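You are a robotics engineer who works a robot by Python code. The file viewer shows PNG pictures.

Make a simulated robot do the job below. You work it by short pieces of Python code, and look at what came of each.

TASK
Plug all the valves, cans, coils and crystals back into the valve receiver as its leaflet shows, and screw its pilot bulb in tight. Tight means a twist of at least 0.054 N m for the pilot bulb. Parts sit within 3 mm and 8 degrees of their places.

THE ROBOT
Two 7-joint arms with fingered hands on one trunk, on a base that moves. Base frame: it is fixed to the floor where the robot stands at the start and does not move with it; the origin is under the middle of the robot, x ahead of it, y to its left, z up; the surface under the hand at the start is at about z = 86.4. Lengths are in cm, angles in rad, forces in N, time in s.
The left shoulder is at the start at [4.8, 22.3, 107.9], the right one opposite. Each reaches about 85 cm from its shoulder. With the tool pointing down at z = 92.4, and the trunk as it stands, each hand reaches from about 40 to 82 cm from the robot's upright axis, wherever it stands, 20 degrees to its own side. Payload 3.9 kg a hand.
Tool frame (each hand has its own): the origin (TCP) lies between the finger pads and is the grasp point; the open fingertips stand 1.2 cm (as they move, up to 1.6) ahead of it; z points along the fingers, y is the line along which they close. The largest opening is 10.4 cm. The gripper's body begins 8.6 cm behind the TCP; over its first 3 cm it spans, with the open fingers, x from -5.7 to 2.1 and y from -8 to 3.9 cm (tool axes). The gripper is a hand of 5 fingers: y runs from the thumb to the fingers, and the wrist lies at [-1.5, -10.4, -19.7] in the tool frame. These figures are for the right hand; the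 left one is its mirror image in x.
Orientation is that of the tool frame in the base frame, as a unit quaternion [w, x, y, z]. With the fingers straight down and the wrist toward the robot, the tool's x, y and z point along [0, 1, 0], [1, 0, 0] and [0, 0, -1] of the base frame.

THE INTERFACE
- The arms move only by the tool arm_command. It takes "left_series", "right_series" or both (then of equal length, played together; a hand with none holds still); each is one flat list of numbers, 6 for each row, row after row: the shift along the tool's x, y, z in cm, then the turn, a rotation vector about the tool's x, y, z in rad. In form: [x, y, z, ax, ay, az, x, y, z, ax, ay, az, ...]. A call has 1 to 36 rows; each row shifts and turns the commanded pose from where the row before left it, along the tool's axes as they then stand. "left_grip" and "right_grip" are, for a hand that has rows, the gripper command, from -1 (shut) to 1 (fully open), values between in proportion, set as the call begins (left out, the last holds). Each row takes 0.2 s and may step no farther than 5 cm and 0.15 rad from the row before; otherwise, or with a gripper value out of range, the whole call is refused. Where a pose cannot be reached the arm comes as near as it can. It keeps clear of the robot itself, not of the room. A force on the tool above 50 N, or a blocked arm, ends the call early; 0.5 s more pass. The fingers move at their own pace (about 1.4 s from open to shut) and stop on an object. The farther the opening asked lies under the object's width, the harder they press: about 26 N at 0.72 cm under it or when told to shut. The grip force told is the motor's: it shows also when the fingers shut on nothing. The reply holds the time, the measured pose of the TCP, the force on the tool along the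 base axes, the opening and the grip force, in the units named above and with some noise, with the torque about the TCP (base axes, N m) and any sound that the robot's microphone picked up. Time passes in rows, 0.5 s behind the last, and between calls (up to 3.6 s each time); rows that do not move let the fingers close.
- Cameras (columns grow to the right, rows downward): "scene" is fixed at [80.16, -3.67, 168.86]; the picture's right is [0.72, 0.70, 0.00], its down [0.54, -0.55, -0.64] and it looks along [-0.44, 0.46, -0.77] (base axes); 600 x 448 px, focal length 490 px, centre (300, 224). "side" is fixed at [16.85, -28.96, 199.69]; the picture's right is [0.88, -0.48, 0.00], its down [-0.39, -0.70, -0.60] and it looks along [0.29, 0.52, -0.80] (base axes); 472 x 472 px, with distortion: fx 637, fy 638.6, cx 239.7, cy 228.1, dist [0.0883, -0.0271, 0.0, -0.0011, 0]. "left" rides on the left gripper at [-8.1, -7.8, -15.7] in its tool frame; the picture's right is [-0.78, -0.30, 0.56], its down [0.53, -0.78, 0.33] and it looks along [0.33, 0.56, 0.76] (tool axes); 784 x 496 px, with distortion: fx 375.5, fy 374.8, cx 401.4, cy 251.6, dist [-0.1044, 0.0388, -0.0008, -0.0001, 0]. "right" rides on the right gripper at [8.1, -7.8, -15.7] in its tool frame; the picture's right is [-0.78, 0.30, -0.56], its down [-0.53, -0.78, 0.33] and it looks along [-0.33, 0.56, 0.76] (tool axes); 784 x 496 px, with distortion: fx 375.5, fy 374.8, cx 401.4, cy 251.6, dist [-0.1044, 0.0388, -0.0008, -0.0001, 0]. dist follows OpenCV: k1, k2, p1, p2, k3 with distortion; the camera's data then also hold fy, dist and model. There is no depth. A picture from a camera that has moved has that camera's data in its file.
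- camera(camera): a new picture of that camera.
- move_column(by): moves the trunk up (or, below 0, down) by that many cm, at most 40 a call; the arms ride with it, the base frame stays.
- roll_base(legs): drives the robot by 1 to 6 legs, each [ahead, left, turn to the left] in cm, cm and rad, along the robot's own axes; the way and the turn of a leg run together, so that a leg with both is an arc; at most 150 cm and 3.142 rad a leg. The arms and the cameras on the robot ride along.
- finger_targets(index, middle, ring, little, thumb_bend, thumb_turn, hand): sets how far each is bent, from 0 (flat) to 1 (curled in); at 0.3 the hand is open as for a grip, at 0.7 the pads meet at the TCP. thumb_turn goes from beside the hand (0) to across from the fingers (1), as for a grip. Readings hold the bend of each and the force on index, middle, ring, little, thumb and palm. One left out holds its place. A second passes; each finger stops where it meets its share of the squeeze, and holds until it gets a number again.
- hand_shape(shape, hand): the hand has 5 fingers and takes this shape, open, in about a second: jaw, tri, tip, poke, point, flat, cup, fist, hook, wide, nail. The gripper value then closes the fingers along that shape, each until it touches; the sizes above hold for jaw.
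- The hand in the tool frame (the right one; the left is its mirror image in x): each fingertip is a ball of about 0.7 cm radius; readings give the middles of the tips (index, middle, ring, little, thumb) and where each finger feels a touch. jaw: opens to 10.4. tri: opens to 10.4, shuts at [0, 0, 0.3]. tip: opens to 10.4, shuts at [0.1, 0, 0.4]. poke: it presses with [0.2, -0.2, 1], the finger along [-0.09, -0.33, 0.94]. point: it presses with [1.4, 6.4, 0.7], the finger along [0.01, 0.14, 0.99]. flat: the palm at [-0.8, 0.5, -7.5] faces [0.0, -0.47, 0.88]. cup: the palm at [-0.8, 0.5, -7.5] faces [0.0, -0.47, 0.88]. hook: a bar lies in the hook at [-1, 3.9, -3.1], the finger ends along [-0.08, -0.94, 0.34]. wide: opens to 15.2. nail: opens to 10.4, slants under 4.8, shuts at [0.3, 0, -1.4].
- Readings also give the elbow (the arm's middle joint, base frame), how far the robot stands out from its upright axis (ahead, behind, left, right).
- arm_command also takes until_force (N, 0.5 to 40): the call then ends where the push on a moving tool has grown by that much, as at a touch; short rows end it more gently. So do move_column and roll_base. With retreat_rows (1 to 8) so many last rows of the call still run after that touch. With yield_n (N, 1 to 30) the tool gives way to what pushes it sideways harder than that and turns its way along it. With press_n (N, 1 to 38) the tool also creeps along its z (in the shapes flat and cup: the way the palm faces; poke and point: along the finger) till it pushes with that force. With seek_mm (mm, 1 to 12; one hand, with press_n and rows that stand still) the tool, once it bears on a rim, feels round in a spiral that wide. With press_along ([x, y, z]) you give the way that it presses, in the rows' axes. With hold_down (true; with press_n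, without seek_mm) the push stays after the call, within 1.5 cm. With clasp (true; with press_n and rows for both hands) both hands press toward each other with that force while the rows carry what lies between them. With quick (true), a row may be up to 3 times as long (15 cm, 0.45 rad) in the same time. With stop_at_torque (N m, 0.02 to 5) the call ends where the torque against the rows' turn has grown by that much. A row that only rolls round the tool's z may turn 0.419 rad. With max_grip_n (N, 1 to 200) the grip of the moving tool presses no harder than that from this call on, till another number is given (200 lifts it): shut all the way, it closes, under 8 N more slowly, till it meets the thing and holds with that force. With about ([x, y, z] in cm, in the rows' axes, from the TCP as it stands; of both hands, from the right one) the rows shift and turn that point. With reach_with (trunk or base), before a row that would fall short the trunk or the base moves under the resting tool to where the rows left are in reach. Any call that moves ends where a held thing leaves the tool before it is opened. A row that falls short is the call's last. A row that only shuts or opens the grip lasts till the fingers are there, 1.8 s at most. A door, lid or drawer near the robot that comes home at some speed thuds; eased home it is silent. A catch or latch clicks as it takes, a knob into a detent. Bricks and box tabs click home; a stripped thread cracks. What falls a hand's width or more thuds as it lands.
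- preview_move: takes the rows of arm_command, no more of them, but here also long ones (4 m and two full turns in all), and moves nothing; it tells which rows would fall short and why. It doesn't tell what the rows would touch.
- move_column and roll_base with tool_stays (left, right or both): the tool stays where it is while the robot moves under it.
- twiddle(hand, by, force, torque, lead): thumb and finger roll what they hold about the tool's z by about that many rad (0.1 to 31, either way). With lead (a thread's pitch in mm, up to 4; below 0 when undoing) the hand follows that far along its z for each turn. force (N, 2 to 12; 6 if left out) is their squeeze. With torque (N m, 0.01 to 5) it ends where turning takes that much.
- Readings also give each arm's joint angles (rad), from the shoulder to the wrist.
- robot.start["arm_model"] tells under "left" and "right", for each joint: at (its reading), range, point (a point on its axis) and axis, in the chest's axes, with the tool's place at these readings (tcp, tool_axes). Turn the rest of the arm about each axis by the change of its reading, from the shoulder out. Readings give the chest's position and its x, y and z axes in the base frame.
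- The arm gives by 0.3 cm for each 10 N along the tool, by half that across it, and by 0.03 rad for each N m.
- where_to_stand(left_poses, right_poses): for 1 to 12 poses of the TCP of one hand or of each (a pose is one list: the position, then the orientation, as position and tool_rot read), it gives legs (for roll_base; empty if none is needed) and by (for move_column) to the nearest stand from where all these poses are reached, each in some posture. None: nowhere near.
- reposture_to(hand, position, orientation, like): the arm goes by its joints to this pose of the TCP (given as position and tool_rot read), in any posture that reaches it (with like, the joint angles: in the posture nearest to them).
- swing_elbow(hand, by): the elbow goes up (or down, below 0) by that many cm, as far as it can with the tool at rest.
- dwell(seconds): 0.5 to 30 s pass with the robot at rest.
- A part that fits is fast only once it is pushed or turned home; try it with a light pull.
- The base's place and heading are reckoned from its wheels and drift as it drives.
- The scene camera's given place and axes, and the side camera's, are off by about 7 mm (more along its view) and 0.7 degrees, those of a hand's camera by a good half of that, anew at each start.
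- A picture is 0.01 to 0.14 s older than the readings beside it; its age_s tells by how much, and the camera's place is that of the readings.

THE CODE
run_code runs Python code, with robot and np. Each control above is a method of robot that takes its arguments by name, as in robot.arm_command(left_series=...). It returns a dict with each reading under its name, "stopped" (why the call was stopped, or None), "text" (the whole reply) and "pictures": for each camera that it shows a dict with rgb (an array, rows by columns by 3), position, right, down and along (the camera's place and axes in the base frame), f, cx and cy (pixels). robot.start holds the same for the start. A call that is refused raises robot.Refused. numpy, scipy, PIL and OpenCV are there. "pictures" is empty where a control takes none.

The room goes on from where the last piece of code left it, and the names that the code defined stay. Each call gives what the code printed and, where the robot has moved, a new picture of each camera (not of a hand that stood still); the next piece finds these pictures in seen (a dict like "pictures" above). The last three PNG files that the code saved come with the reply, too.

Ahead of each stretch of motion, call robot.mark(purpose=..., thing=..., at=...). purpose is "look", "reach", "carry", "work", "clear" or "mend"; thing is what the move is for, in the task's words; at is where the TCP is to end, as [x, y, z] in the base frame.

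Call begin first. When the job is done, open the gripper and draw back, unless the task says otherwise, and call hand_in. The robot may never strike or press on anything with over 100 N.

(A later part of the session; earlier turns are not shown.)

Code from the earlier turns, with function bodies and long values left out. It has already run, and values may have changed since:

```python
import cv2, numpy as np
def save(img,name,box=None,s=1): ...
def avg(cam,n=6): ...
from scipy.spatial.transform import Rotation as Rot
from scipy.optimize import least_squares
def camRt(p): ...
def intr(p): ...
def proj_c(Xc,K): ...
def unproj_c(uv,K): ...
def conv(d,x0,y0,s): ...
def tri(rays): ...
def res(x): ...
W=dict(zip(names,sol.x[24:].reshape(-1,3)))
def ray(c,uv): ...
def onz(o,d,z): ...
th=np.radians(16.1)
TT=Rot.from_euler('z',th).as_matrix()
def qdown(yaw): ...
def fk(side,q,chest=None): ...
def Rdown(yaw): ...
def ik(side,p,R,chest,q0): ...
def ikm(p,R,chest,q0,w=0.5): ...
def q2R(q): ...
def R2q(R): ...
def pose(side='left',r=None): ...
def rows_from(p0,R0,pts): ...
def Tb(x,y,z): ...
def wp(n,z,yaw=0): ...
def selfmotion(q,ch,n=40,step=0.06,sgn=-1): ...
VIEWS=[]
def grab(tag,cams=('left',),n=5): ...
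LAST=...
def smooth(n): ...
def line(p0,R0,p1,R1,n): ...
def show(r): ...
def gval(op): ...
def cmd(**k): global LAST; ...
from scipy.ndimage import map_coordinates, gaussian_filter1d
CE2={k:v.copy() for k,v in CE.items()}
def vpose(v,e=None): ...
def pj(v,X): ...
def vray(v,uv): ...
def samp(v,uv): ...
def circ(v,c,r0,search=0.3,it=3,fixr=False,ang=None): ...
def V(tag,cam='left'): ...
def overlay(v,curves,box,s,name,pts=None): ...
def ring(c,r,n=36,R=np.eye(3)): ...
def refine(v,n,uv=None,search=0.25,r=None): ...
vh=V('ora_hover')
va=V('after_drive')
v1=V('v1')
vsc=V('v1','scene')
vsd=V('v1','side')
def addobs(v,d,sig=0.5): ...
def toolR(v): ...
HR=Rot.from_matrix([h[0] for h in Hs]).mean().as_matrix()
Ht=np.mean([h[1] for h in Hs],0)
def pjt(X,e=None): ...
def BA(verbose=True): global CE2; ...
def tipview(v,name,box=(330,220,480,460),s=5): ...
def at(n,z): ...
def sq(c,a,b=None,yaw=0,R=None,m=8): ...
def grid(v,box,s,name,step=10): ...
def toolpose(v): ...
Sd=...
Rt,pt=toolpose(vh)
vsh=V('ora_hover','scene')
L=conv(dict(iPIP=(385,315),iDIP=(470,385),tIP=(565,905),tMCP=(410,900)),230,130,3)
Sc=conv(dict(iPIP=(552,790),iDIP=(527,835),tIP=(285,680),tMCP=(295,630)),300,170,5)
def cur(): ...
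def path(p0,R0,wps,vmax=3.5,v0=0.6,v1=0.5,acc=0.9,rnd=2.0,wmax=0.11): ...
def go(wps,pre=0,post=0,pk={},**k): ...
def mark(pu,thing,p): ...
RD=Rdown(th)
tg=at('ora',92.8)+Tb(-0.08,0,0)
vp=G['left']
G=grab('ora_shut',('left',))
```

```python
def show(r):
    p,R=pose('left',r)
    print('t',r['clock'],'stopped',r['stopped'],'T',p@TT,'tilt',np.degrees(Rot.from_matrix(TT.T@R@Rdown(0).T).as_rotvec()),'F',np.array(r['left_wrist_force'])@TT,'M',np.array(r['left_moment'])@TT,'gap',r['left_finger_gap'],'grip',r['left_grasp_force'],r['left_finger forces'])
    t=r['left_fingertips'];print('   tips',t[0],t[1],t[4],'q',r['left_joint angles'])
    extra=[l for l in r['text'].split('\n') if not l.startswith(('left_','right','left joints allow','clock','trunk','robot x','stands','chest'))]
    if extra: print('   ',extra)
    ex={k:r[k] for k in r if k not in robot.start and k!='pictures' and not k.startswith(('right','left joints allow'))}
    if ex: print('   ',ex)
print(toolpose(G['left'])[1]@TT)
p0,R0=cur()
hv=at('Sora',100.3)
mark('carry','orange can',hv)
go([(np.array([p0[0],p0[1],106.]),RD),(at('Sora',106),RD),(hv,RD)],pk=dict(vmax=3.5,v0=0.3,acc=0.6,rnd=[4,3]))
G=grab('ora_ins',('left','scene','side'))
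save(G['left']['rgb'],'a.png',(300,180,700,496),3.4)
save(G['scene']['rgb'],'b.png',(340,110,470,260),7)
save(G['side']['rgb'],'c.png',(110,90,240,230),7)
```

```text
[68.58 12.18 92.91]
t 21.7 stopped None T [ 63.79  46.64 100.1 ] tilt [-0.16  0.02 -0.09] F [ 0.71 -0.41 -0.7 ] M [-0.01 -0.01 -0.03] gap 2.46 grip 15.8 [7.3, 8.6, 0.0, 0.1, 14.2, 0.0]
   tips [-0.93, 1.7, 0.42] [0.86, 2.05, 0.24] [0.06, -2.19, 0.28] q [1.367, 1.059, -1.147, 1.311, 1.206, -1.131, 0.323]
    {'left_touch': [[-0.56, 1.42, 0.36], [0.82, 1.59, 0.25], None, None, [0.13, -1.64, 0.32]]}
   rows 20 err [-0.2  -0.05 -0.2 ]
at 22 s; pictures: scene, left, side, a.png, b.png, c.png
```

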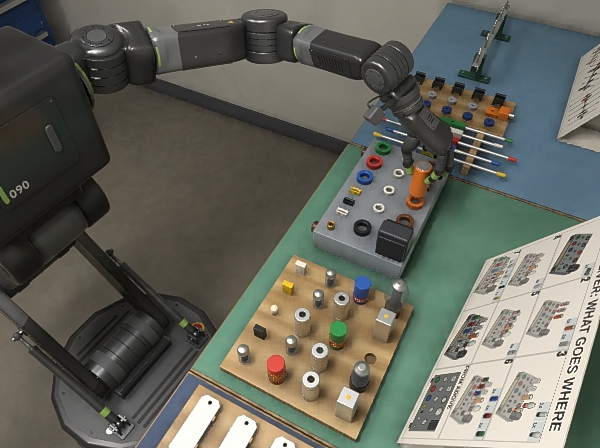

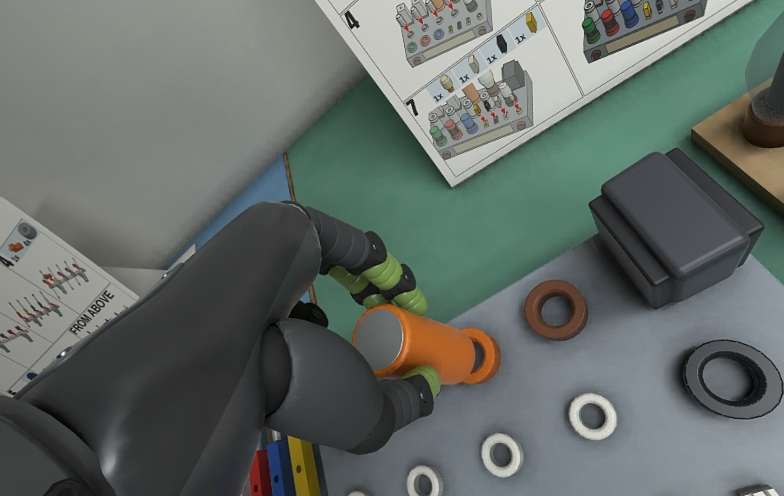

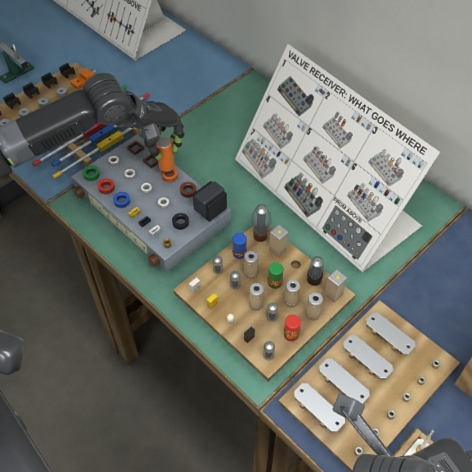

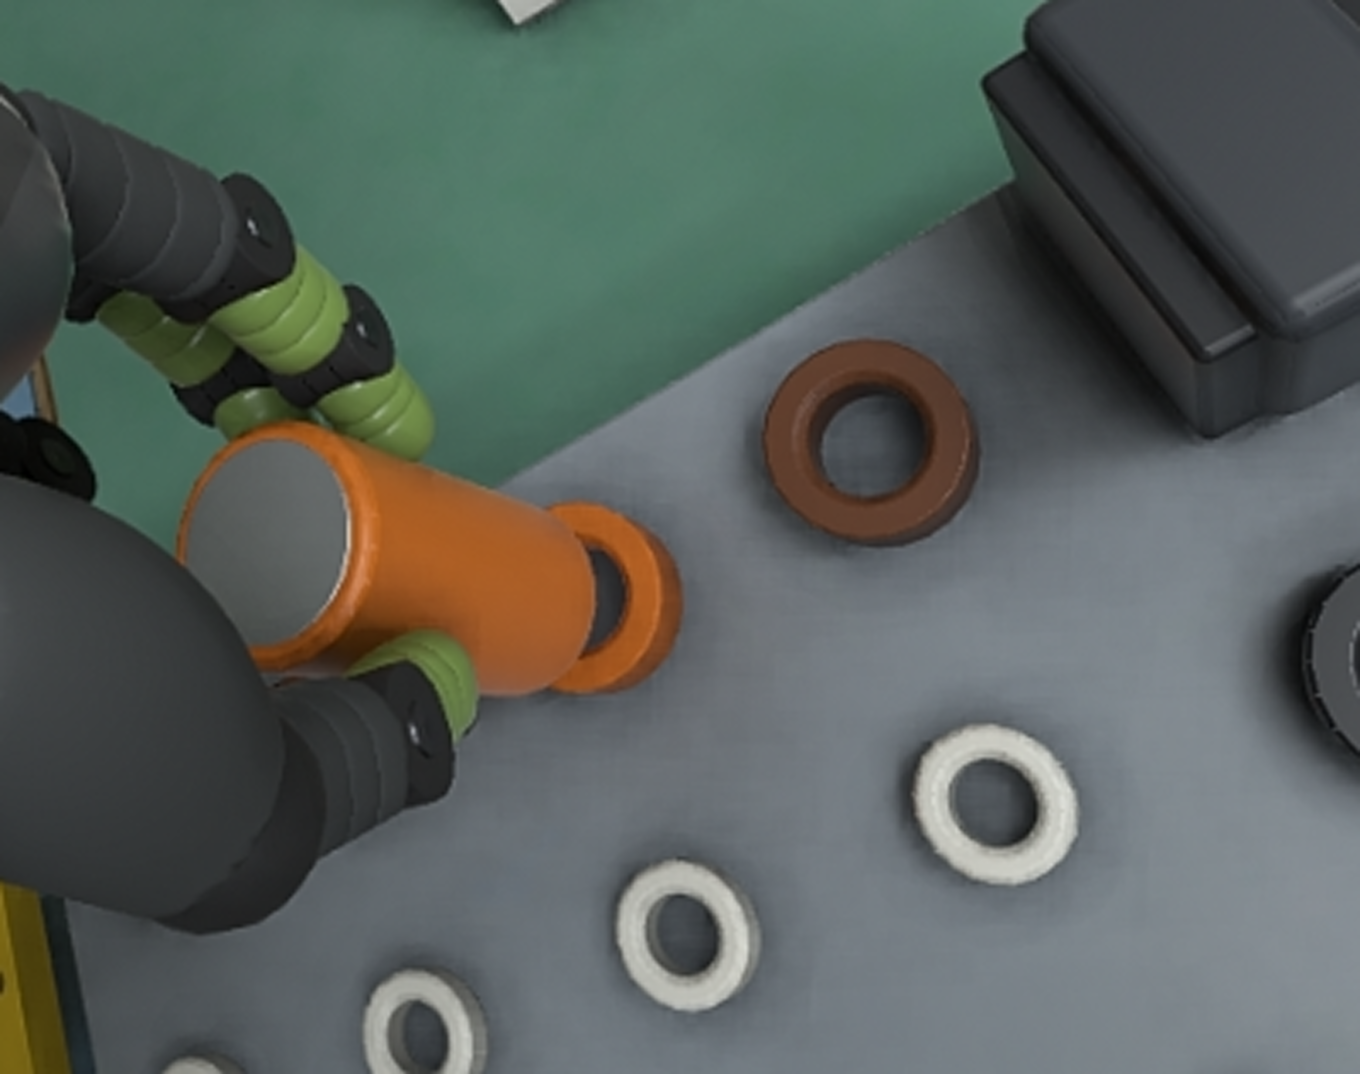

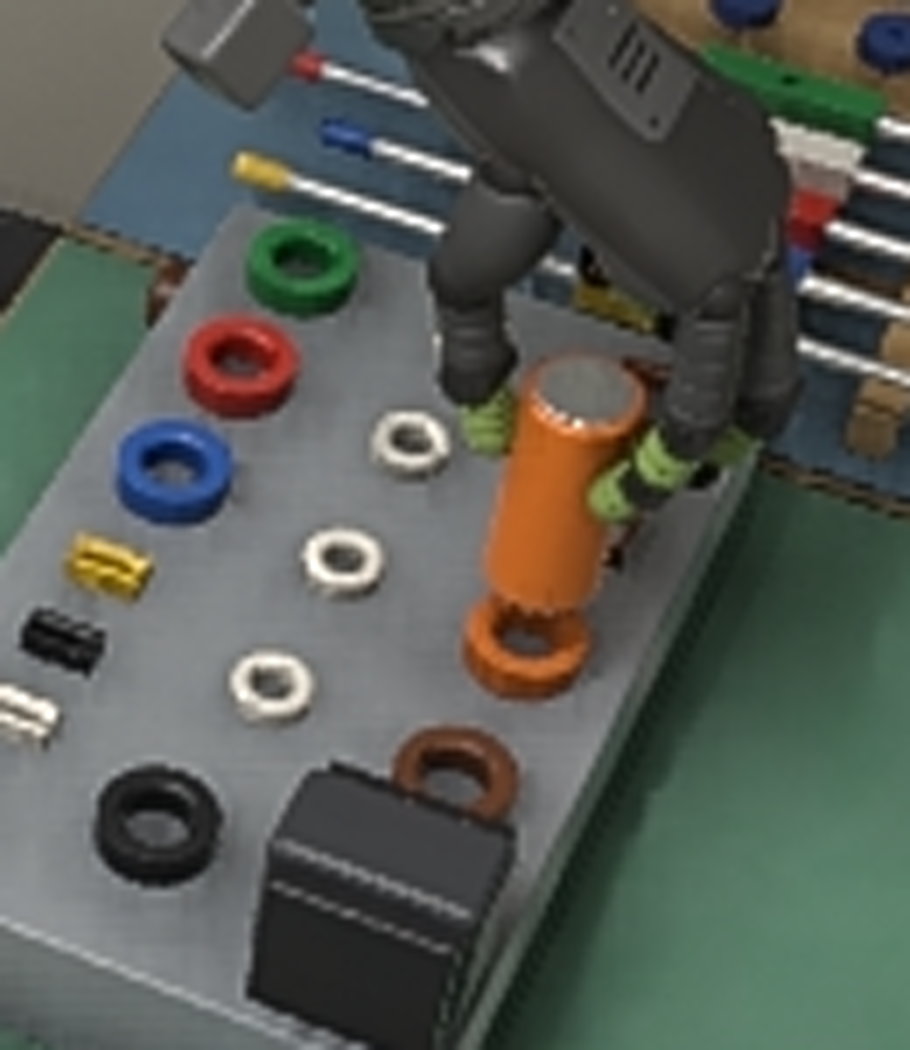

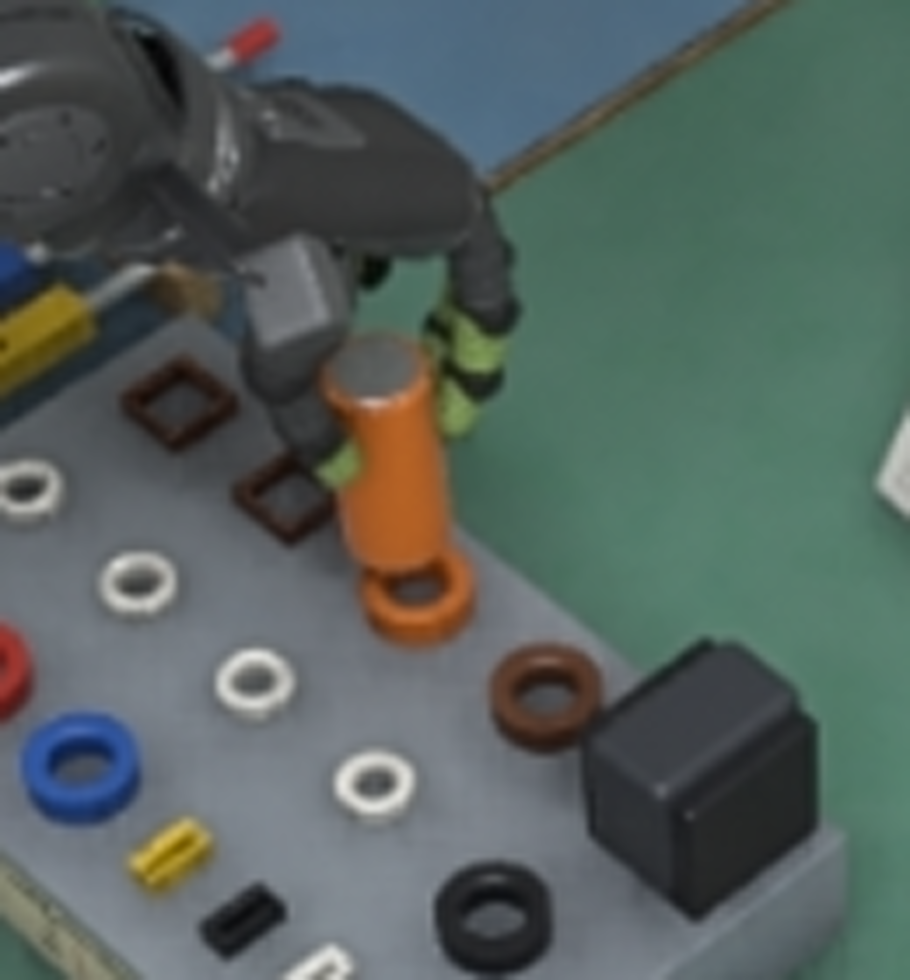

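```python
def handmask(v):
    m=np.zeros(v['rgb'].shape[:2],np.uint8)
    if v['cam']!='left': return m
    cv2.fillPoly(m,[np.array([(0,385),(160,268),(258,198),(310,198),(326,245),(322,285),(333,318),(322,330),(300,380),(268,440),(245,496),(0,496)])],1)
    T_=[np.array(t) for t in v['last']['left_fingertips']];c=Ht+HR@CE2['left'][3:]
    def cap(a,b,ra,rb):
        for s in np.linspace(0,1,10):
            X=a+(b-a)*s;uv=pjt(X);cv2.circle(m,(int(uv[0]),int(uv[1])),int((ra+(rb-ra)*s)*375/np.linalg.norm(X-c)*1.08+1),1,-1)
    t=T_[4];ip=np.array([-0.1,0.47*t[1]-2.55,-1.1+0.0]);mc=np.array([-0.5,0.2*t[1]-3.4,-4.9])
    ip[1]=max(ip[1],t[1]-1.2)
    cap(t+[0,0,.1],ip,.85,.95);cap(ip,mc,1.0,1.15);cap(mc,np.array([-.9,-2.85,-9.2]),1.25,1.7)
    t=T_[0];dip=t+[-.3,0.8,-1.1];cap(t,dip,.72,.8);cap(dip,np.array([-1.3,0.4*t[1]+3,-3.3]),.8,.9)
    return m
def elem_pts(el,cl):
    """points and tangents in the part frame; cl: camera in the part frame"""
    k=el[0]
    if k=='c':
        _,z,r,mode=el[:4];n=el[4] if len(el)>4 else 48
        a=np.linspace(0,2*np.pi,n,endpoint=False);D=np.stack([np.cos(a),np.sin(a),0*a],-1)
        P=D*r+[0,0,z];Tn=np.stack([-np.sin(a),np.cos(a),0*a],-1);f=((cl-P)*D).sum(1)/np.linalg.norm((cl-P)[:,:2],axis=1)
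        ok=np.ones(n,bool) if mode=='all' else (f>0.12 if mode=='near' else f<-0.12)
        return P,Tn,ok
    if k=='s':
        _,z0,z1,r0,r1=el;d=np.linalg.norm(cl[:2]);a0=np.arctan2(cl[1],cl[0]);n=14;P=[];Tn=[]
        for z,r in zip(np.linspace(z0,z1,n),np.linspace(r0,r1,n)):
            sl=(r1-r0)/(z1-z0);cs=np.clip((r+sl*(cl[2]-z))/d,-1,1)
            for sg in(1,-1):
                a=a0+sg*np.arccos(cs);P.append([r*np.cos(a),r*np.sin(a),z]);Tn.append([sl*np.cos(a),sl*np.sin(a),1])
        return np.array(P),np.array(Tn),np.ones(2*n,bool)
    if k=='b': # sphere outline
        _,z,r=el[:3];c=np.array([0,0,z]);d=cl-c;L=np.linalg.norm(d);d/=L;u=np.cross(d,[0,0,1.]);u/=np.linalg.norm(u);w=np.cross(d,u)
        if w[2]<0:w=-w
        a=np.linspace(0,2*np.pi,40,endpoint=False);D=np.cos(a)[:,None]*u+np.sin(a)[:,None]*w
        P=c+d*r*r/L+D*r*np.sqrt(1-r*r/L/L);Tn=-np.sin(a)[:,None]*u+np.cos(a)[:,None]*w
        return P,Tn,(np.sin(a)>(el[3] if len(el)>3 else -2))
    if k=='box': # outline of a box: top z1, bottom z0, half sizes a,b
        _,z0,z1,a,b=el[:5];inner=el[5] if len(el)>5 else False
        C=np.array([[a,b],[-a,b],[-a,-b],[a,-b]]);N=np.array([[0,1],[-1,0],[0,-1],[1,0]]);P=[];Tn=[];ok=[]
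        vis=[(cl[:2]-C[i])@N[i]>0 for i in range(4)]
        for i in range(4):
            A,B=C[i],C[(i+1)%4];n=max(4,int(np.linalg.norm(B-A)*4))
            for s in np.linspace(.14,.86,n):
                q=A+(B-A)*s
                P.append([*q,z1]);Tn.append([*(B-A),0]);ok.append((not vis[i]) or inner)
                P.append([*q,z0]);Tn.append([*(B-A),0]);ok.append(vis[i])
            for z in np.linspace(z0+.12*(z1-z0),z1-.12*(z1-z0),max(2,int((z1-z0)*2))):
                P.append([*A,z]);Tn.append([0,0,1]);ok.append(vis[i]!=vis[i-1] and z1-z0>1.5)
        return np.array(P,float),np.array(Tn,float),np.array(ok)
def fit(views,model,c0,R0=None,dims=(),free='xy',ws=(5,3.5,2.5,2),prior=None,masks=None,verbose=False):
    R0=TT if R0 is None else R0
    x=np.r_[np.zeros(6),dims].astype(float);idx=[i for i,k in enumerate('xyzabc') if k in free]+[6+i for i in range(len(dims)) if str(i) in free]
    def pz(x): return np.array(c0)+TT@x[:3],Rot.from_rotvec(TT@x[3:6]).as_matrix()@R0
    VP=[vpose(v) for v in views];MS=[handmask(v) if masks is None else (handmask(v)|masks[i]) for i,v in enumerate(views)]
    def pts(x,i):
        c,R=pz(x);cl=R.T@(VP[i][1]-c);o=[elem_pts(e,cl) for e in model(*x[6:])]
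        P,Tn,ok=[np.concatenate([q[k] for q in o]) for k in range(3)]
        return P@R.T+c,Tn@R.T,ok
    x0=x.copy()
    for w in ws:
        data=[]
        for i,v in enumerate(views):
            P,Tn,ok=pts(x,i);R,t=VP[i];K=intr(v);uv=proj_c((P-t)@R,K);tn=proj_c((P+.01*Tn-t)@R,K)-uv;tn/=np.linalg.norm(tn,axis=1)[:,None]+1e-12
            nn=np.stack([-tn[:,1],tn[:,0]],1);H,Wd=MS[i].shape
            ok&=(uv[:,0]>3)&(uv[:,0]<Wd-4)&(uv[:,1]>3)&(uv[:,1]<H-4)
            ok&=MS[i][np.clip(uv[:,1].astype(int),0,H-1),np.clip(uv[:,0].astype(int),0,Wd-1)]==0
            ww=w if v['cam']=='left' else min(w,1.6);s=np.arange(-ww-2,ww+2.01,.125)
            U=uv[:,None]+nn[:,None]*s[None,:,None];I=sum(samp(v,U+tn[:,None]*o) for o in(-1,0,1))/3
            I=np.sqrt(I+8)*16
            g=np.linalg.norm(gaussian_filter1d(I,0.6/.125,axis=1,order=1,mode='nearest'),axis=-1)/.125
            lm=np.zeros_like(g,bool);lm[:,1:-1]=(g[:,1:-1]>=g[:,:-2])&(g[:,1:-1]>g[:,2:]);lm&=(abs(s)<=ww)[None]
            sc=g*lm*np.exp(-.5*(s/(ww*.9))**2)[None];j=sc.argmax(1);gm=(g*lm)[np.arange(len(j)),j]
            ok&=gm>2.0;data.append((ok,uv+nn*s[j][:,None],nn,np.minimum(gm/8,1)))
        def f(y):
            xx=x.copy();xx[idx]=y;out=[]
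            for i,v in enumerate(views):
                ok,E,nn,wt=data[i];P=pts(xx,i)[0];R,t=VP[i]
                out.append((((proj_c((P-t)@R,intr(v))-E)*nn).sum(1)*wt)[ok])
            out.append([(xx[k]-x0[k])/(prior or {}).get('xyzabc0123456789'[k],1.0)*.5 for k in idx])
            return np.concatenate(out)
        so=least_squares(f,x[idx],loss='cauchy',f_scale=0.5 if w<3 else 1.0,diff_step=None);x[idx]=so.x
    c,R=pz(x)
    return dict(c=c,R=R,x=x,dims=x[6:],med=np.median(abs(so.fun)),n=len(so.fun),pts=[(lambda q,d:q[0][d[0]])(pts(x,i),data[i]) for i in range(len(views))])
def ringm(ro,ri,h,ch=0.25): return [('c',0,ro,'far'),('c',-h+.03,ro,'near'),('c',-h,ri,'far'),('c',-ch,ri,'near')]
vi=G['left'];vis=[vi,v1,va]
FR={}
for n,d in dict(Sbrn=(1.7,.92,1.1),Sblk=(1.7,.92,1.1),Sw4=(1.15,.65,.8),Sw3=(1.15,.65,.8),Sw2=(1.15,.65,.8)).items():
    f=fit([vi],lambda ro,ri,h:ringm(ro,ri,h),W[n],dims=d,free='xy01');FR[n]=f
    print(n,f['c']@TT,(f['c']-W[n])@TT,f['dims'],f['med'],f['n'])
canm=lambda r,L:[('c',0,1.4,'all'),('s',-.5,-L+.2,r,r),('c',-L,r,'near')]
Rt,pt=toolpose(vi);fc=fit([vi],canm,pt+Tb(0,0.1,1.83),dims=(1.7,7.2),free='xyab');print(fc['c']@TT,np.degrees(fc['x'][3:6]),fc['med'],fc['n'],(fc['c']-pt)@TT)
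overlay(vi,[f['pts'][0] for f in FR.values()]+fc['pts'],(330,260,784,496),3,'a.png')
Rt,pt=toolpose(vp);f0=fit([vp,vh,v1,va],canm,W['ora'],dims=(1.7,7.2),free='xyz01');print(f0['c']@TT,f0['dims'],f0['med'])
overlay(vp,f0['pts'][:1],(330,260,560,420),5,'b.png')
```

```text
Sbrn [64.01 40.51 92.42] [-0.01 -0.03  0.  ] [1.82 1.03 1.1 ] 0.10644462112921839 91
Sblk [56.94 35.09 92.54] [-0.03 -0.02  0.  ] [1.8  1.02 1.1 ] 0.12062487221747423 87
Sw4 [57.85 41.72 92.2 ] [-0.01  0.03  0.  ] [1.18 0.7  0.8 ] 0.3755495788557789 92
Sw3 [57.87 47.62 92.15] [-0.01  0.1   0.  ] [1.1  0.74 0.8 ] 0.5406218535839079 93
Sw2 [57.88 53.45 92.1 ] [0.02 0.07 0.  ] [1.07 0.68 0.8 ] 0.2448415773743203 69
[ 63.75  47.04 102.03] [ 0.13 -0.49  0.  ] 0.1309113750196083 80 [-0.03  0.24  1.83]
[68.74 12.24 94.72] [1.7  7.09] 0.14737696637843944
at 22 s; pictures: a.png, b.png
```

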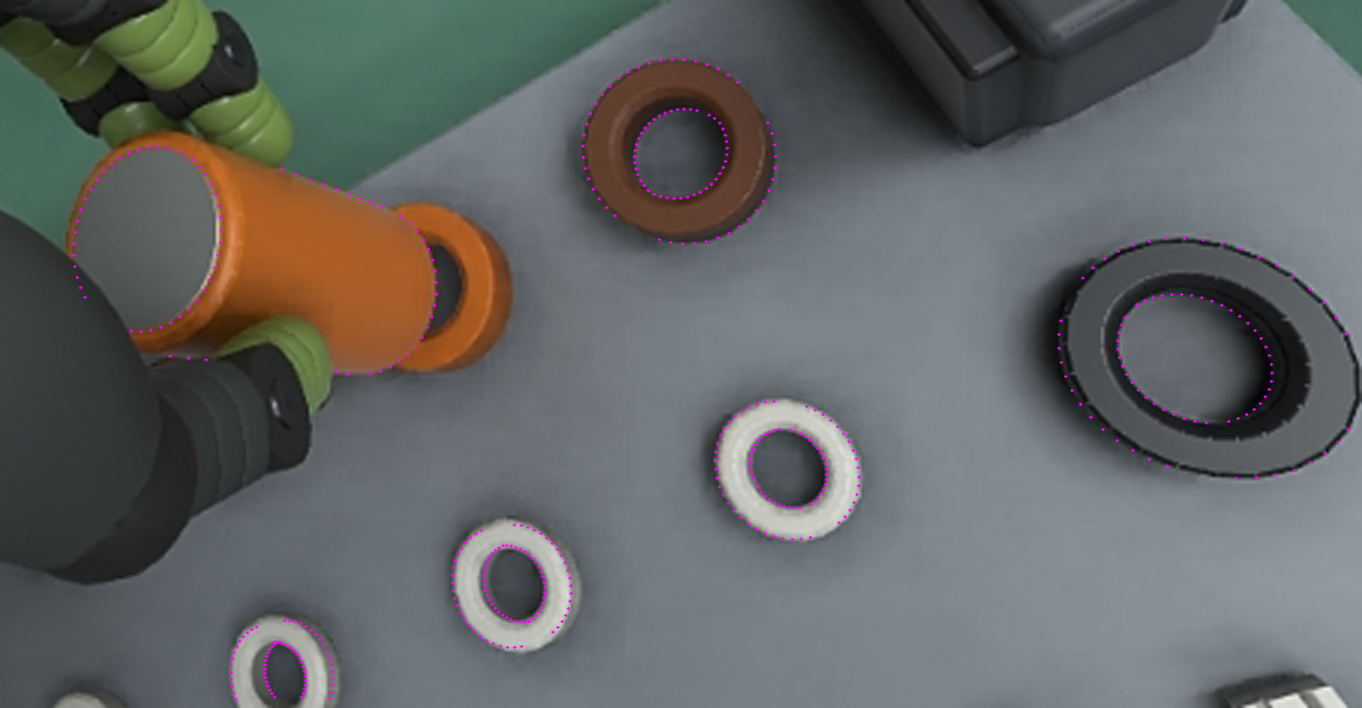

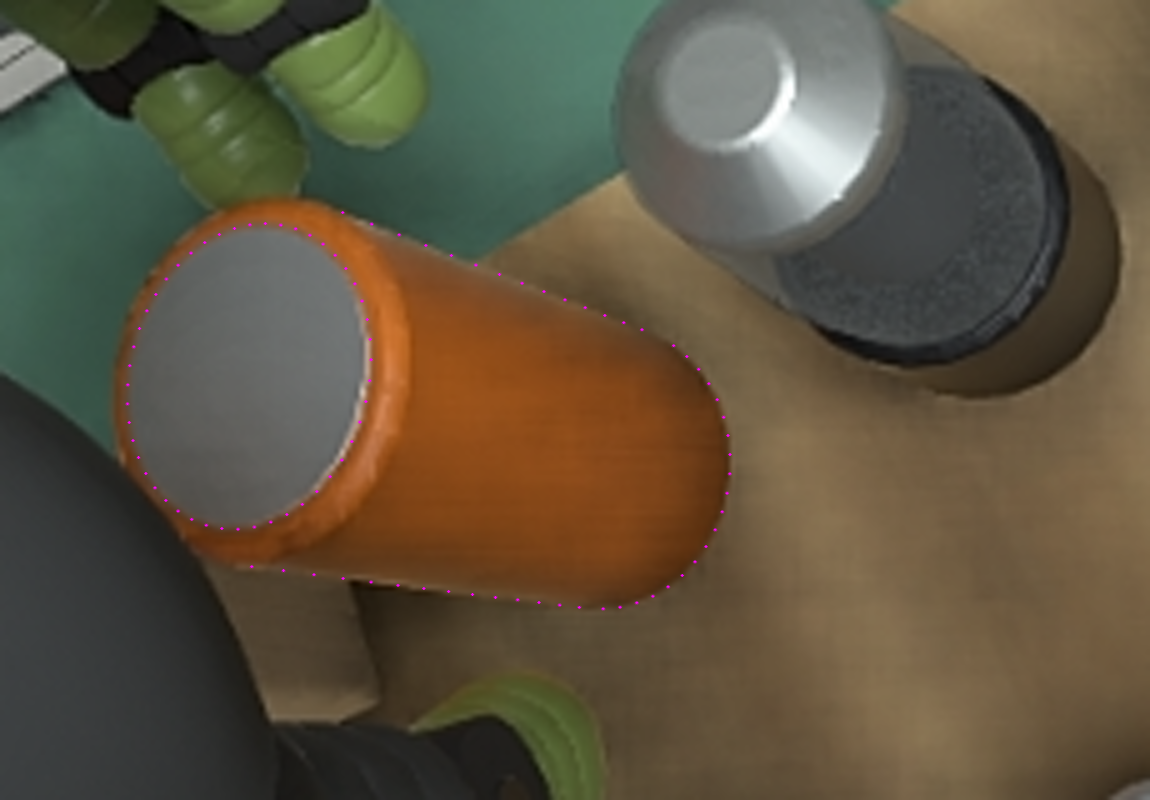

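```python
def cylmask(v,c,R,L,r):
    m=np.zeros(v['rgb'].shape[:2],np.uint8)
    P=np.concatenate([ring([0,0,0],r),ring([0,0,-L],r)])@R.T+c
    cv2.fillConvexPoly(m,cv2.convexHull(pj(v,P).round().astype(np.int32)),1);return cv2.dilate(m,np.ones((5,5),np.uint8))
Rt,pt=toolpose(vi)
for fr in ('xyab','xyzab'):
    fc=fit([vi],canm,pt+Tb(0,0.2,1.83),dims=(1.7,7.09),free=fr);tip=fc['c']-8.3*fc['R'][:,2]
    print(fr,(fc['c']-pt)@TT,np.degrees(fc['x'][3:6]),fc['med'],'tip',tip@TT)
W['Sora'][2]=W['Sbrn'][2]
fs=fit([vi],ringm,W['Sora'],dims=(1.81,1.03,1.1),free='xy',masks=[cylmask(vi,fc['c'],fc['R'],7.1,1.7)]);print(fs['c']@TT,W['Sora']@TT,fs['med'],fs['n'])
overlay(vi,fc['pts']+fs['pts'],(330,280,530,410),6,'a.png')
vs_=V('ora_ins','scene');vd_=V('ora_ins','side')
overlay(vs_,[ring(fc['c'],1.4),ring(fc['c']-7.09*fc['R'][:,2],1.7),ring(tip,1.0,16),ring(fs['c'],1.8)],(395,150,445,220),12,'b.png')
overlay(vd_,[ring(fc['c'],1.4),ring(fc['c']-7.09*fc['R'][:,2],1.7),ring(tip,1.0,16),ring(fs['c'],1.8)],(145,130,195,190),12,'c.png')
```

```text
xyab [-0.03  0.24  1.83] [-0.16 -0.26  0.  ] 0.12287676139078474 tip [63.78 47.01 93.73]
xyzab [-0.02  0.25  1.81] [-0.21 -0.22  0.  ] 0.11353853071662891 tip [63.79 47.01 93.71]
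[64.02 46.76 92.42] [63.99 46.69 92.42] 0.23436787865634603 45
at 22 s; pictures: a.png, b.png, c.png
```

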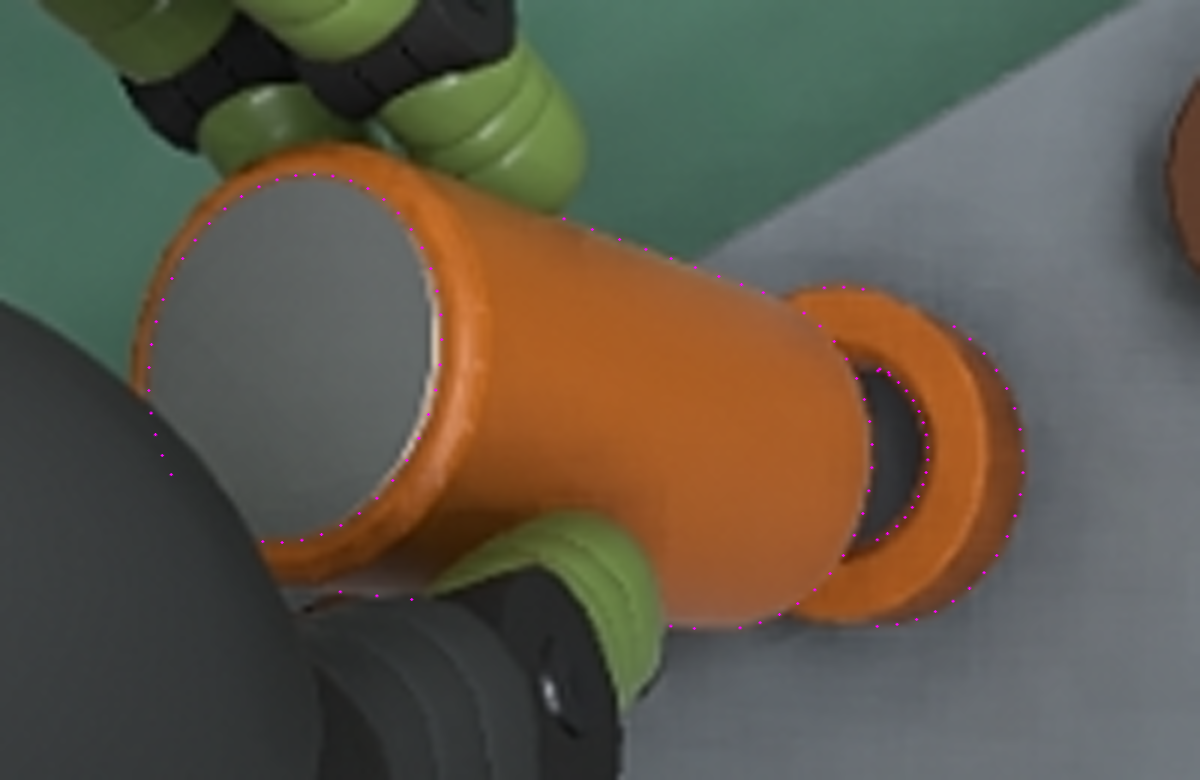

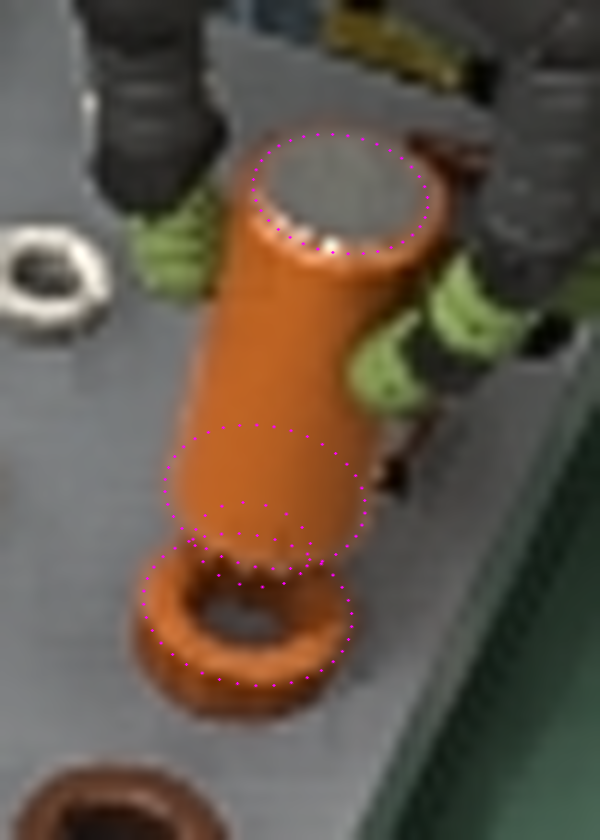

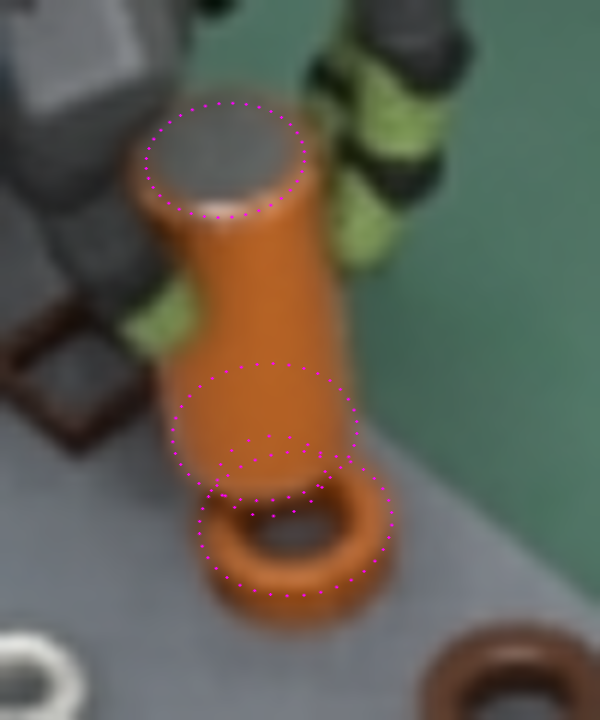

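```python
def rel(steps,R=None):
    """steps: shifts in bench axes (dx,dy,dz[,rx,ry,rz rad]) -> rows"""
    R=cur()[1] if R is None else R;out=[]
    for s in steps:
        out+=[float(x) for x in R.T@(TT@np.array(s[:3],float))]
        w=R.T@(TT@np.array(s[3:6],float)) if len(s)>3 else np.zeros(3)
        out+=[float(x) for x in w];R=R@Rot.from_rotvec(w).as_matrix()
    return out
d=np.array([0.23,-0.27])
mark('carry','orange can',cur()[0]+Tb(*d,-2.4))
cmd(left_series=rel([(*(d*.6),-.3),(*(d*.4),-.4),(0,0,-.35)]+[(0,0,-.25)]*6),until_force=6)
def inhand(tag,model,dims,off,free='xyzab',Ltip=None,R0=None,name='a.png',box=(330,260,560,430),s=5,cams=('left',),**k):
    G=grab(tag,cams);v=G['left'];Rt,pt=toolpose(v)
    f=fit([v],model,pt+Tb(*off),R0=R0,dims=dims,free=free,**k);f['v']=v;f['pt']=pt;f['Rt']=Rt
    f['tilt']=np.degrees(Rot.from_matrix(TT.T@f['R']).as_rotvec())
    print(tag,'top',f['c']@TT,'rel tool',(f['c']-pt)@TT,'tilt',f['tilt'],'med %.2f n %d'%(f['med'],f['n']),end=' ')
    if Ltip: f['tip']=f['c']-Ltip*f['R'][:,2];print('tip',f['tip']@TT,end='')
    print()
    if name: overlay(v,f['pts'],box,s,name)
    return f
f=inhand('ora_in1',canm,(1.7,7.09),(0,.24,1.83),Ltip=8.3)
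```

```text
t 24.5 stopped stopped in row 9 (left hand): the force on the tool changed by as much as was asked; the commanded pose now lies on the row's line, as far along as the tool got T [63.93 46.37 97.95] tilt [-0.34 -0.12 -0.09] F [-0.17 -2.03  0.2 ] M [-0.02  0.01  0.03] gap 2.51 grip 15.6 [7.7, 8.2, 0.1, 0.0, 14.7, 0.0]
   tips [-0.87, 1.58, 0.46] [0.91, 1.96, 0.38] [0.08, -2.16, 0.19] q [1.321, 1.051, -1.147, 1.306, 1.192, -1.084, 0.335]
    ['heard: snap', "stopped in row 9 (left hand): the force on the tool changed by as much as was asked; the commanded pose now lies on the row's line, as far along as the tool got"]
    {'left_touch': [[-0.54, 1.26, 0.37], [0.82, 1.56, 0.34], None, None, [0.24, -1.59, 0.19]], 'heard': 'snap', 'stopped in row 9 (left hand)': "the force on the tool changed by as much as was asked; the commanded pose now lies on the row's line, as far along as the tool got"}
ora_in1 top [ 63.98  46.54 100.15] rel tool [-0.09  0.2   1.96] tilt [-0.59  0.75  0.  ] med 0.24 n 78 tip [63.87 46.45 91.85]
at 25 s; pictures: scene, left, side, a.png
```

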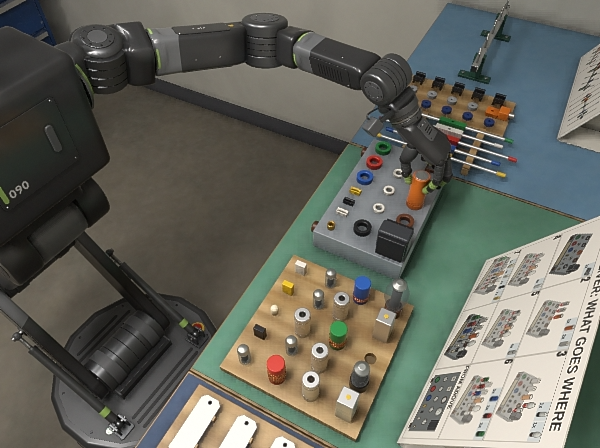

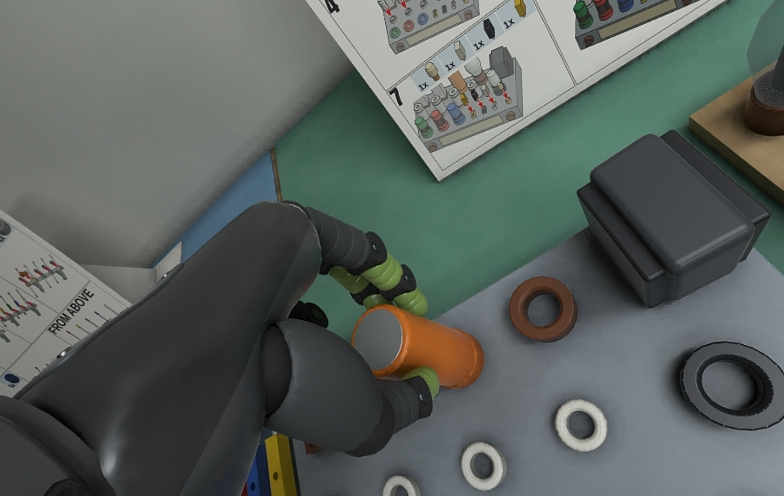

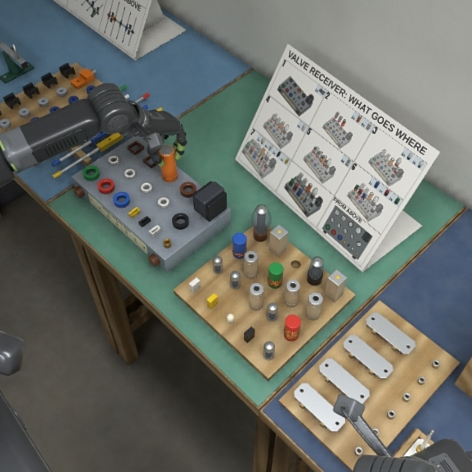

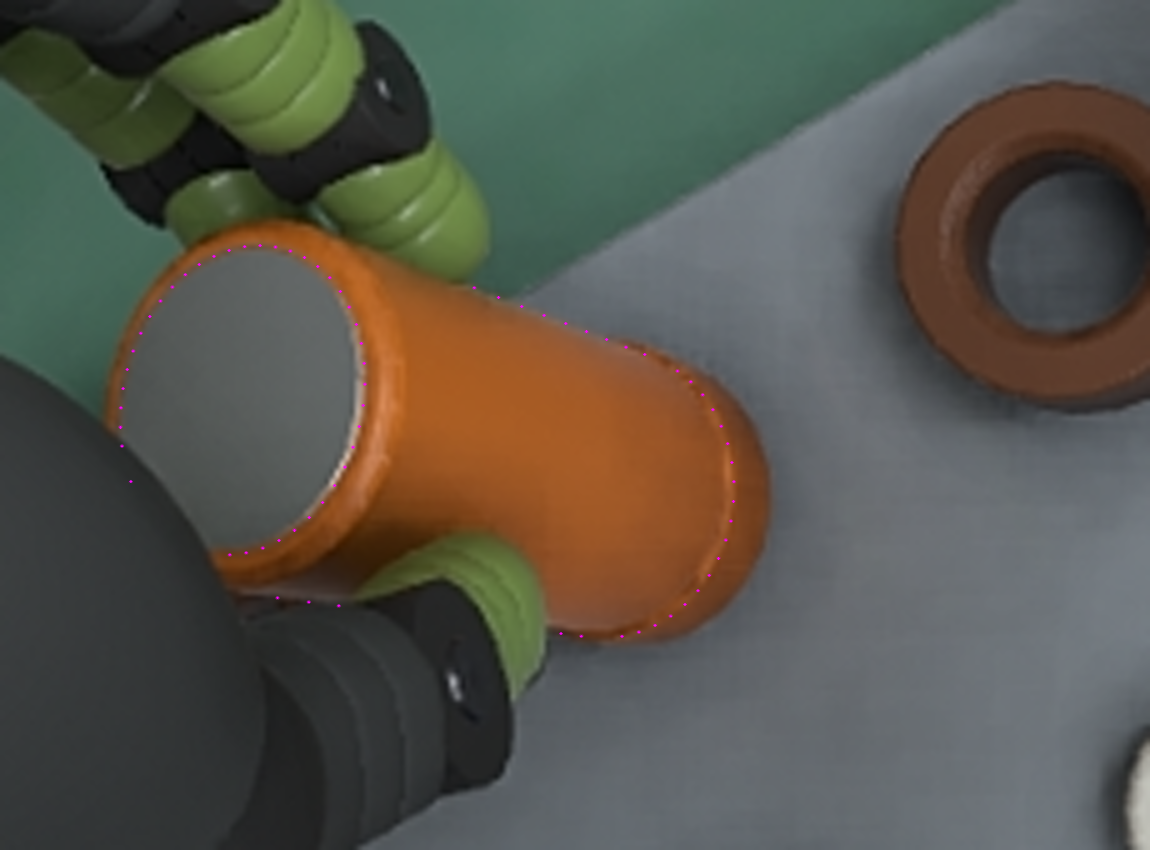

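```python
v=f['v'];print(toolpose(v)[1]@TT,toolpose(LAST['pictures']['left'])[1]@TT,pose()[0]@TT,v['age_s'])
for n in ['Sbrn','Sblk']:
    g=fit([v],ringm,FR[n]['c'],dims=(1.81,1.03,1.1),free='xyz');print(n,(g['c']-FR[n]['c'])@TT,g['med'])
G=grab('ora_in1',('scene','side'))
for c in G:
    g=fit([G[c]],lambda:[('c',0,1.45,'all')],at('Sora',99.7),free='xy');print(c,g['c']@TT)
print(tri([vray(G[c],pj(G[c],fit([G[c]],lambda:[('c',0,1.45,'all')],at('Sora',99.7),free='xy')['c'])) for c in G])@TT)
save(G['scene']['rgb'],'b.png',(395,155,445,220),12);save(G['side']['rgb'],'c.png',(145,130,195,190),12)
```

```text
Traceback (most recent call last):
  File "code31", line 2, in <module>
    v=f['v'];print(toolpose(v)[1]@TT,toolpose(LAST['pictures']['left'])[1]@TT,pose()[0]@TT,v['age_s'])
                                              ~~~~~~~~~~~~~~~~^^^^^^^^
KeyError: 'left'
at 25 s; pictures: none, as the robot has not moved
```

```python
print(LAST['pictures'].keys())
v=f['v'];print(toolpose(v)[1]@TT,pose()[0]@TT,v['age_s'])
rr=robot.camera(camera='left');print({k:x for k,x in rr.items() if k!='pictures'})
for n in ['Sbrn','Sblk']:
    g=fit([v],ringm,FR[n]['c'],dims=(1.81,1.03,1.1),free='xyz');print(n,(g['c']-FR[n]['c'])@TT,g['med'])
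G=grab('ora_in1',('scene','side'))
for c in G:
    g=fit([G[c]],lambda:[('c',0,1.45,'all')],at('Sora',99.7),free='xy');print(c,g['c']@TT)
save(G['scene']['rgb'],'b.png',(395,155,445,220),12);save(G['side']['rgb'],'c.png',(145,130,195,190),12)
for u in VIEWS:
    if u['cam']=='left' and 'last' in u: print(u['tag'],(toolpose(u)[1]-np.array(u['last']['left_position']))@TT)
```

```text
dict_keys([])
[64.07 46.34 98.19] [63.93 46.37 97.95] 0.022
{'stopped': None, 'text': 'taken', 'taken': ''}
Sbrn [ 0.05 -0.08  0.32] 0.13996865265703745
Sblk [ 0.09 -0.09  0.02] 0.25164562069676283
scene [64.21 46.93 99.7 ]
side [63.74 46.68 99.7 ]
after_drive [ 0.03  0.02 -0.01]
v1 [0.05 0.01 0.04]
ora_hover [-0.07 -0.04 -0.03]
ora_pre [-0.11  0.09  0.01]
ora_shut [-0.1   0.09  0.02]
ora_ins [-0.01  0.16  0.1 ]
ora_in1 [ 0.14 -0.03  0.24]
at 25 s; pictures: b.png, c.png
```

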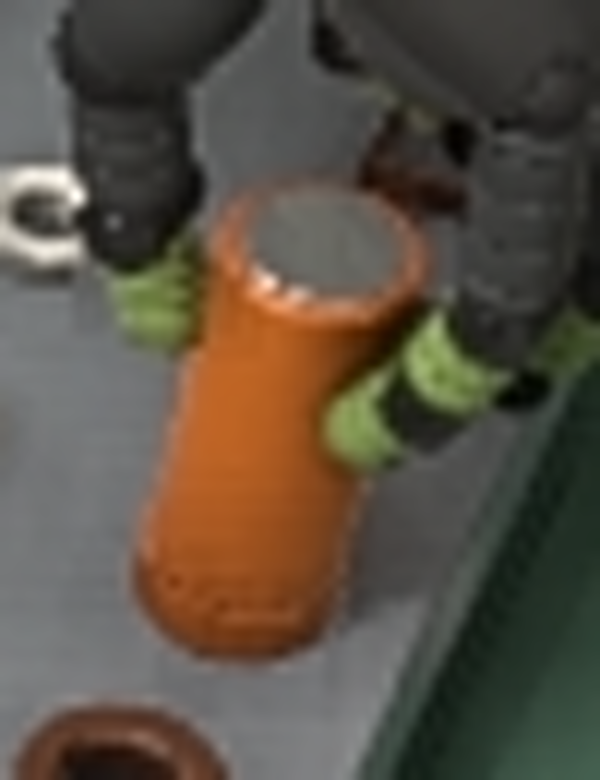

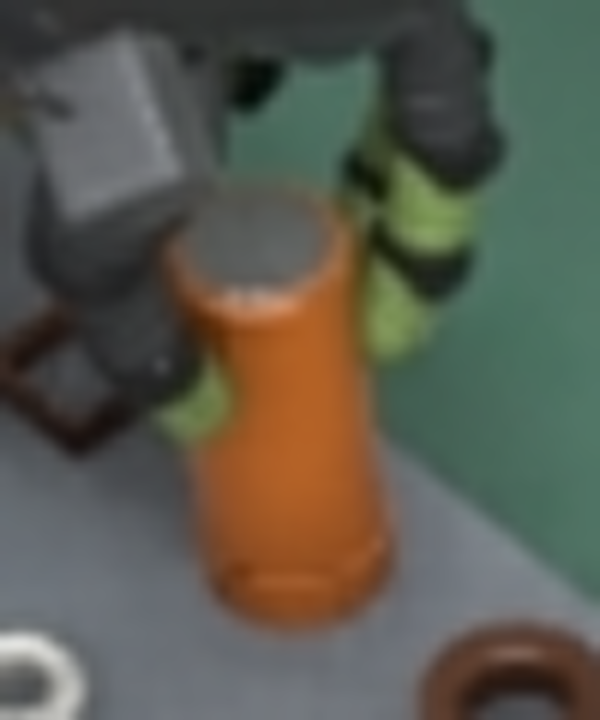

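```python
mark('work','orange can',cur()[0])
cmd(left_series=[0.]*6*4,press_n=10)
f=inhand('ora_in2',lambda:[('c',0,1.4,'all')],(),(0,.24,1.83),free='xyz');print(f['pt']@TT)
for n in ['Sbrn','Sblk']:
    g=fit([f['v']],ringm,FR[n]['c'],dims=(1.81,1.03,1.1),free='xy');print(n,(g['c']-FR[n]['c'])@TT,g['med'])
```

```text
t 25.5 stopped None T [64.04 46.41 98.  ] tilt [-0.3  -0.37 -0.25] F [-0.89 -3.07  7.6 ] M [ 0.01  0.03 -0.04] gap 2.54 grip 15.9 [9.0, 8.9, 0.0, 0.0, 15.1, 0.0]
   tips [-0.87, 1.58, 0.46] [0.91, 1.96, 0.38] [0.02, -2.11, 0.25] q [1.316, 1.052, -1.145, 1.302, 1.194, -1.073, 0.332]
    {'left_mean force': [0.47, -2.79, 5.73], 'left_touch': [[-0.64, 1.23, 0.4], [0.75, 1.57, 0.25], None, None, [0.15, -1.53, 0.35]]}
ora_in2 top [63.9  46.74 99.88] rel tool [-0.04  0.25  1.9 ] tilt [0. 0. 0.] med 0.13 n 45 
[63.94 46.49 97.98]
Sbrn [-0.03  0.06  0.  ] 0.14326883683327357
Sblk [-0.05  0.05  0.  ] 0.25713876259870694
at 26 s; pictures: scene, side, a.png
```

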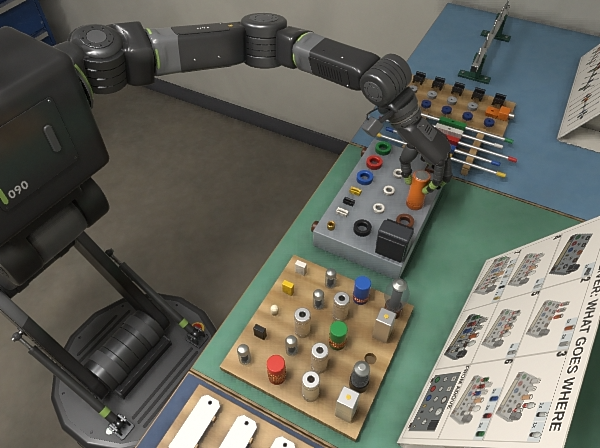

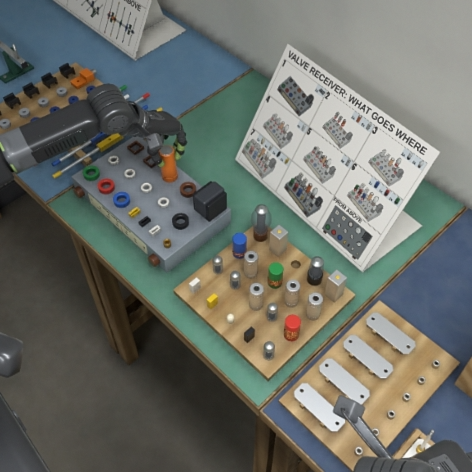

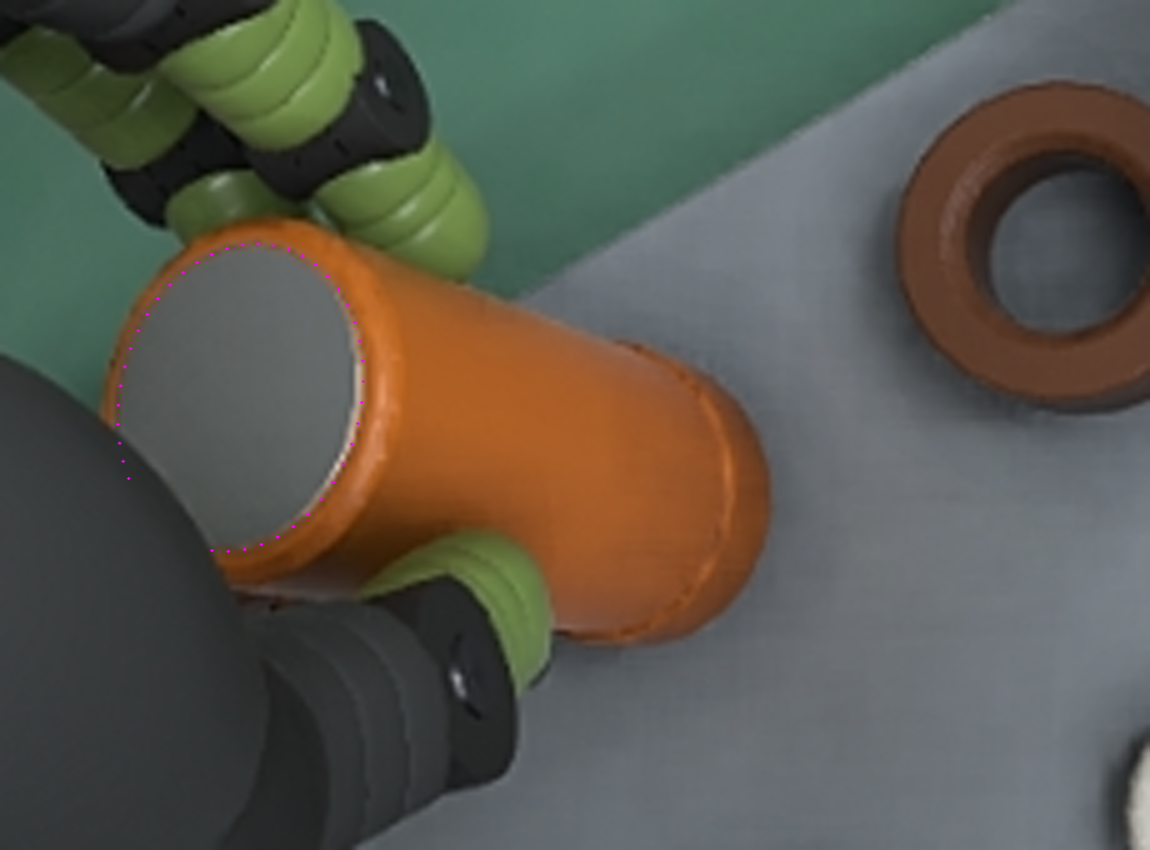

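```python
mark('work','orange can',cur()[0])
cmd(left_series=rel([(0,0,.08)]*3+[(0,0,0)]*3))
```

```text
t 26.8 stopped None T [64.06 46.41 98.01] tilt [-0.44 -0.18 -0.09] F [-1.33 -3.16  6.  ] M [-0.02  0.1  -0.05] gap 2.54 grip 16.1 [8.8, 8.0, 0.0, 0.1, 15.1, 0.1]
   tips [-0.87, 1.58, 0.46] [0.91, 1.96, 0.38] [0.02, -2.11, 0.25] q [1.318, 1.049, -1.143, 1.297, 1.196, -1.079, 0.328]
    {'left_mean force': [-0.18, -3.45, 6.02], 'left_touch': [[-0.59, 1.31, 0.41], [0.8, 1.56, 0.32], None, None, [0.09, -1.66, 0.38]]}
at 27 s; pictures: scene, side
```

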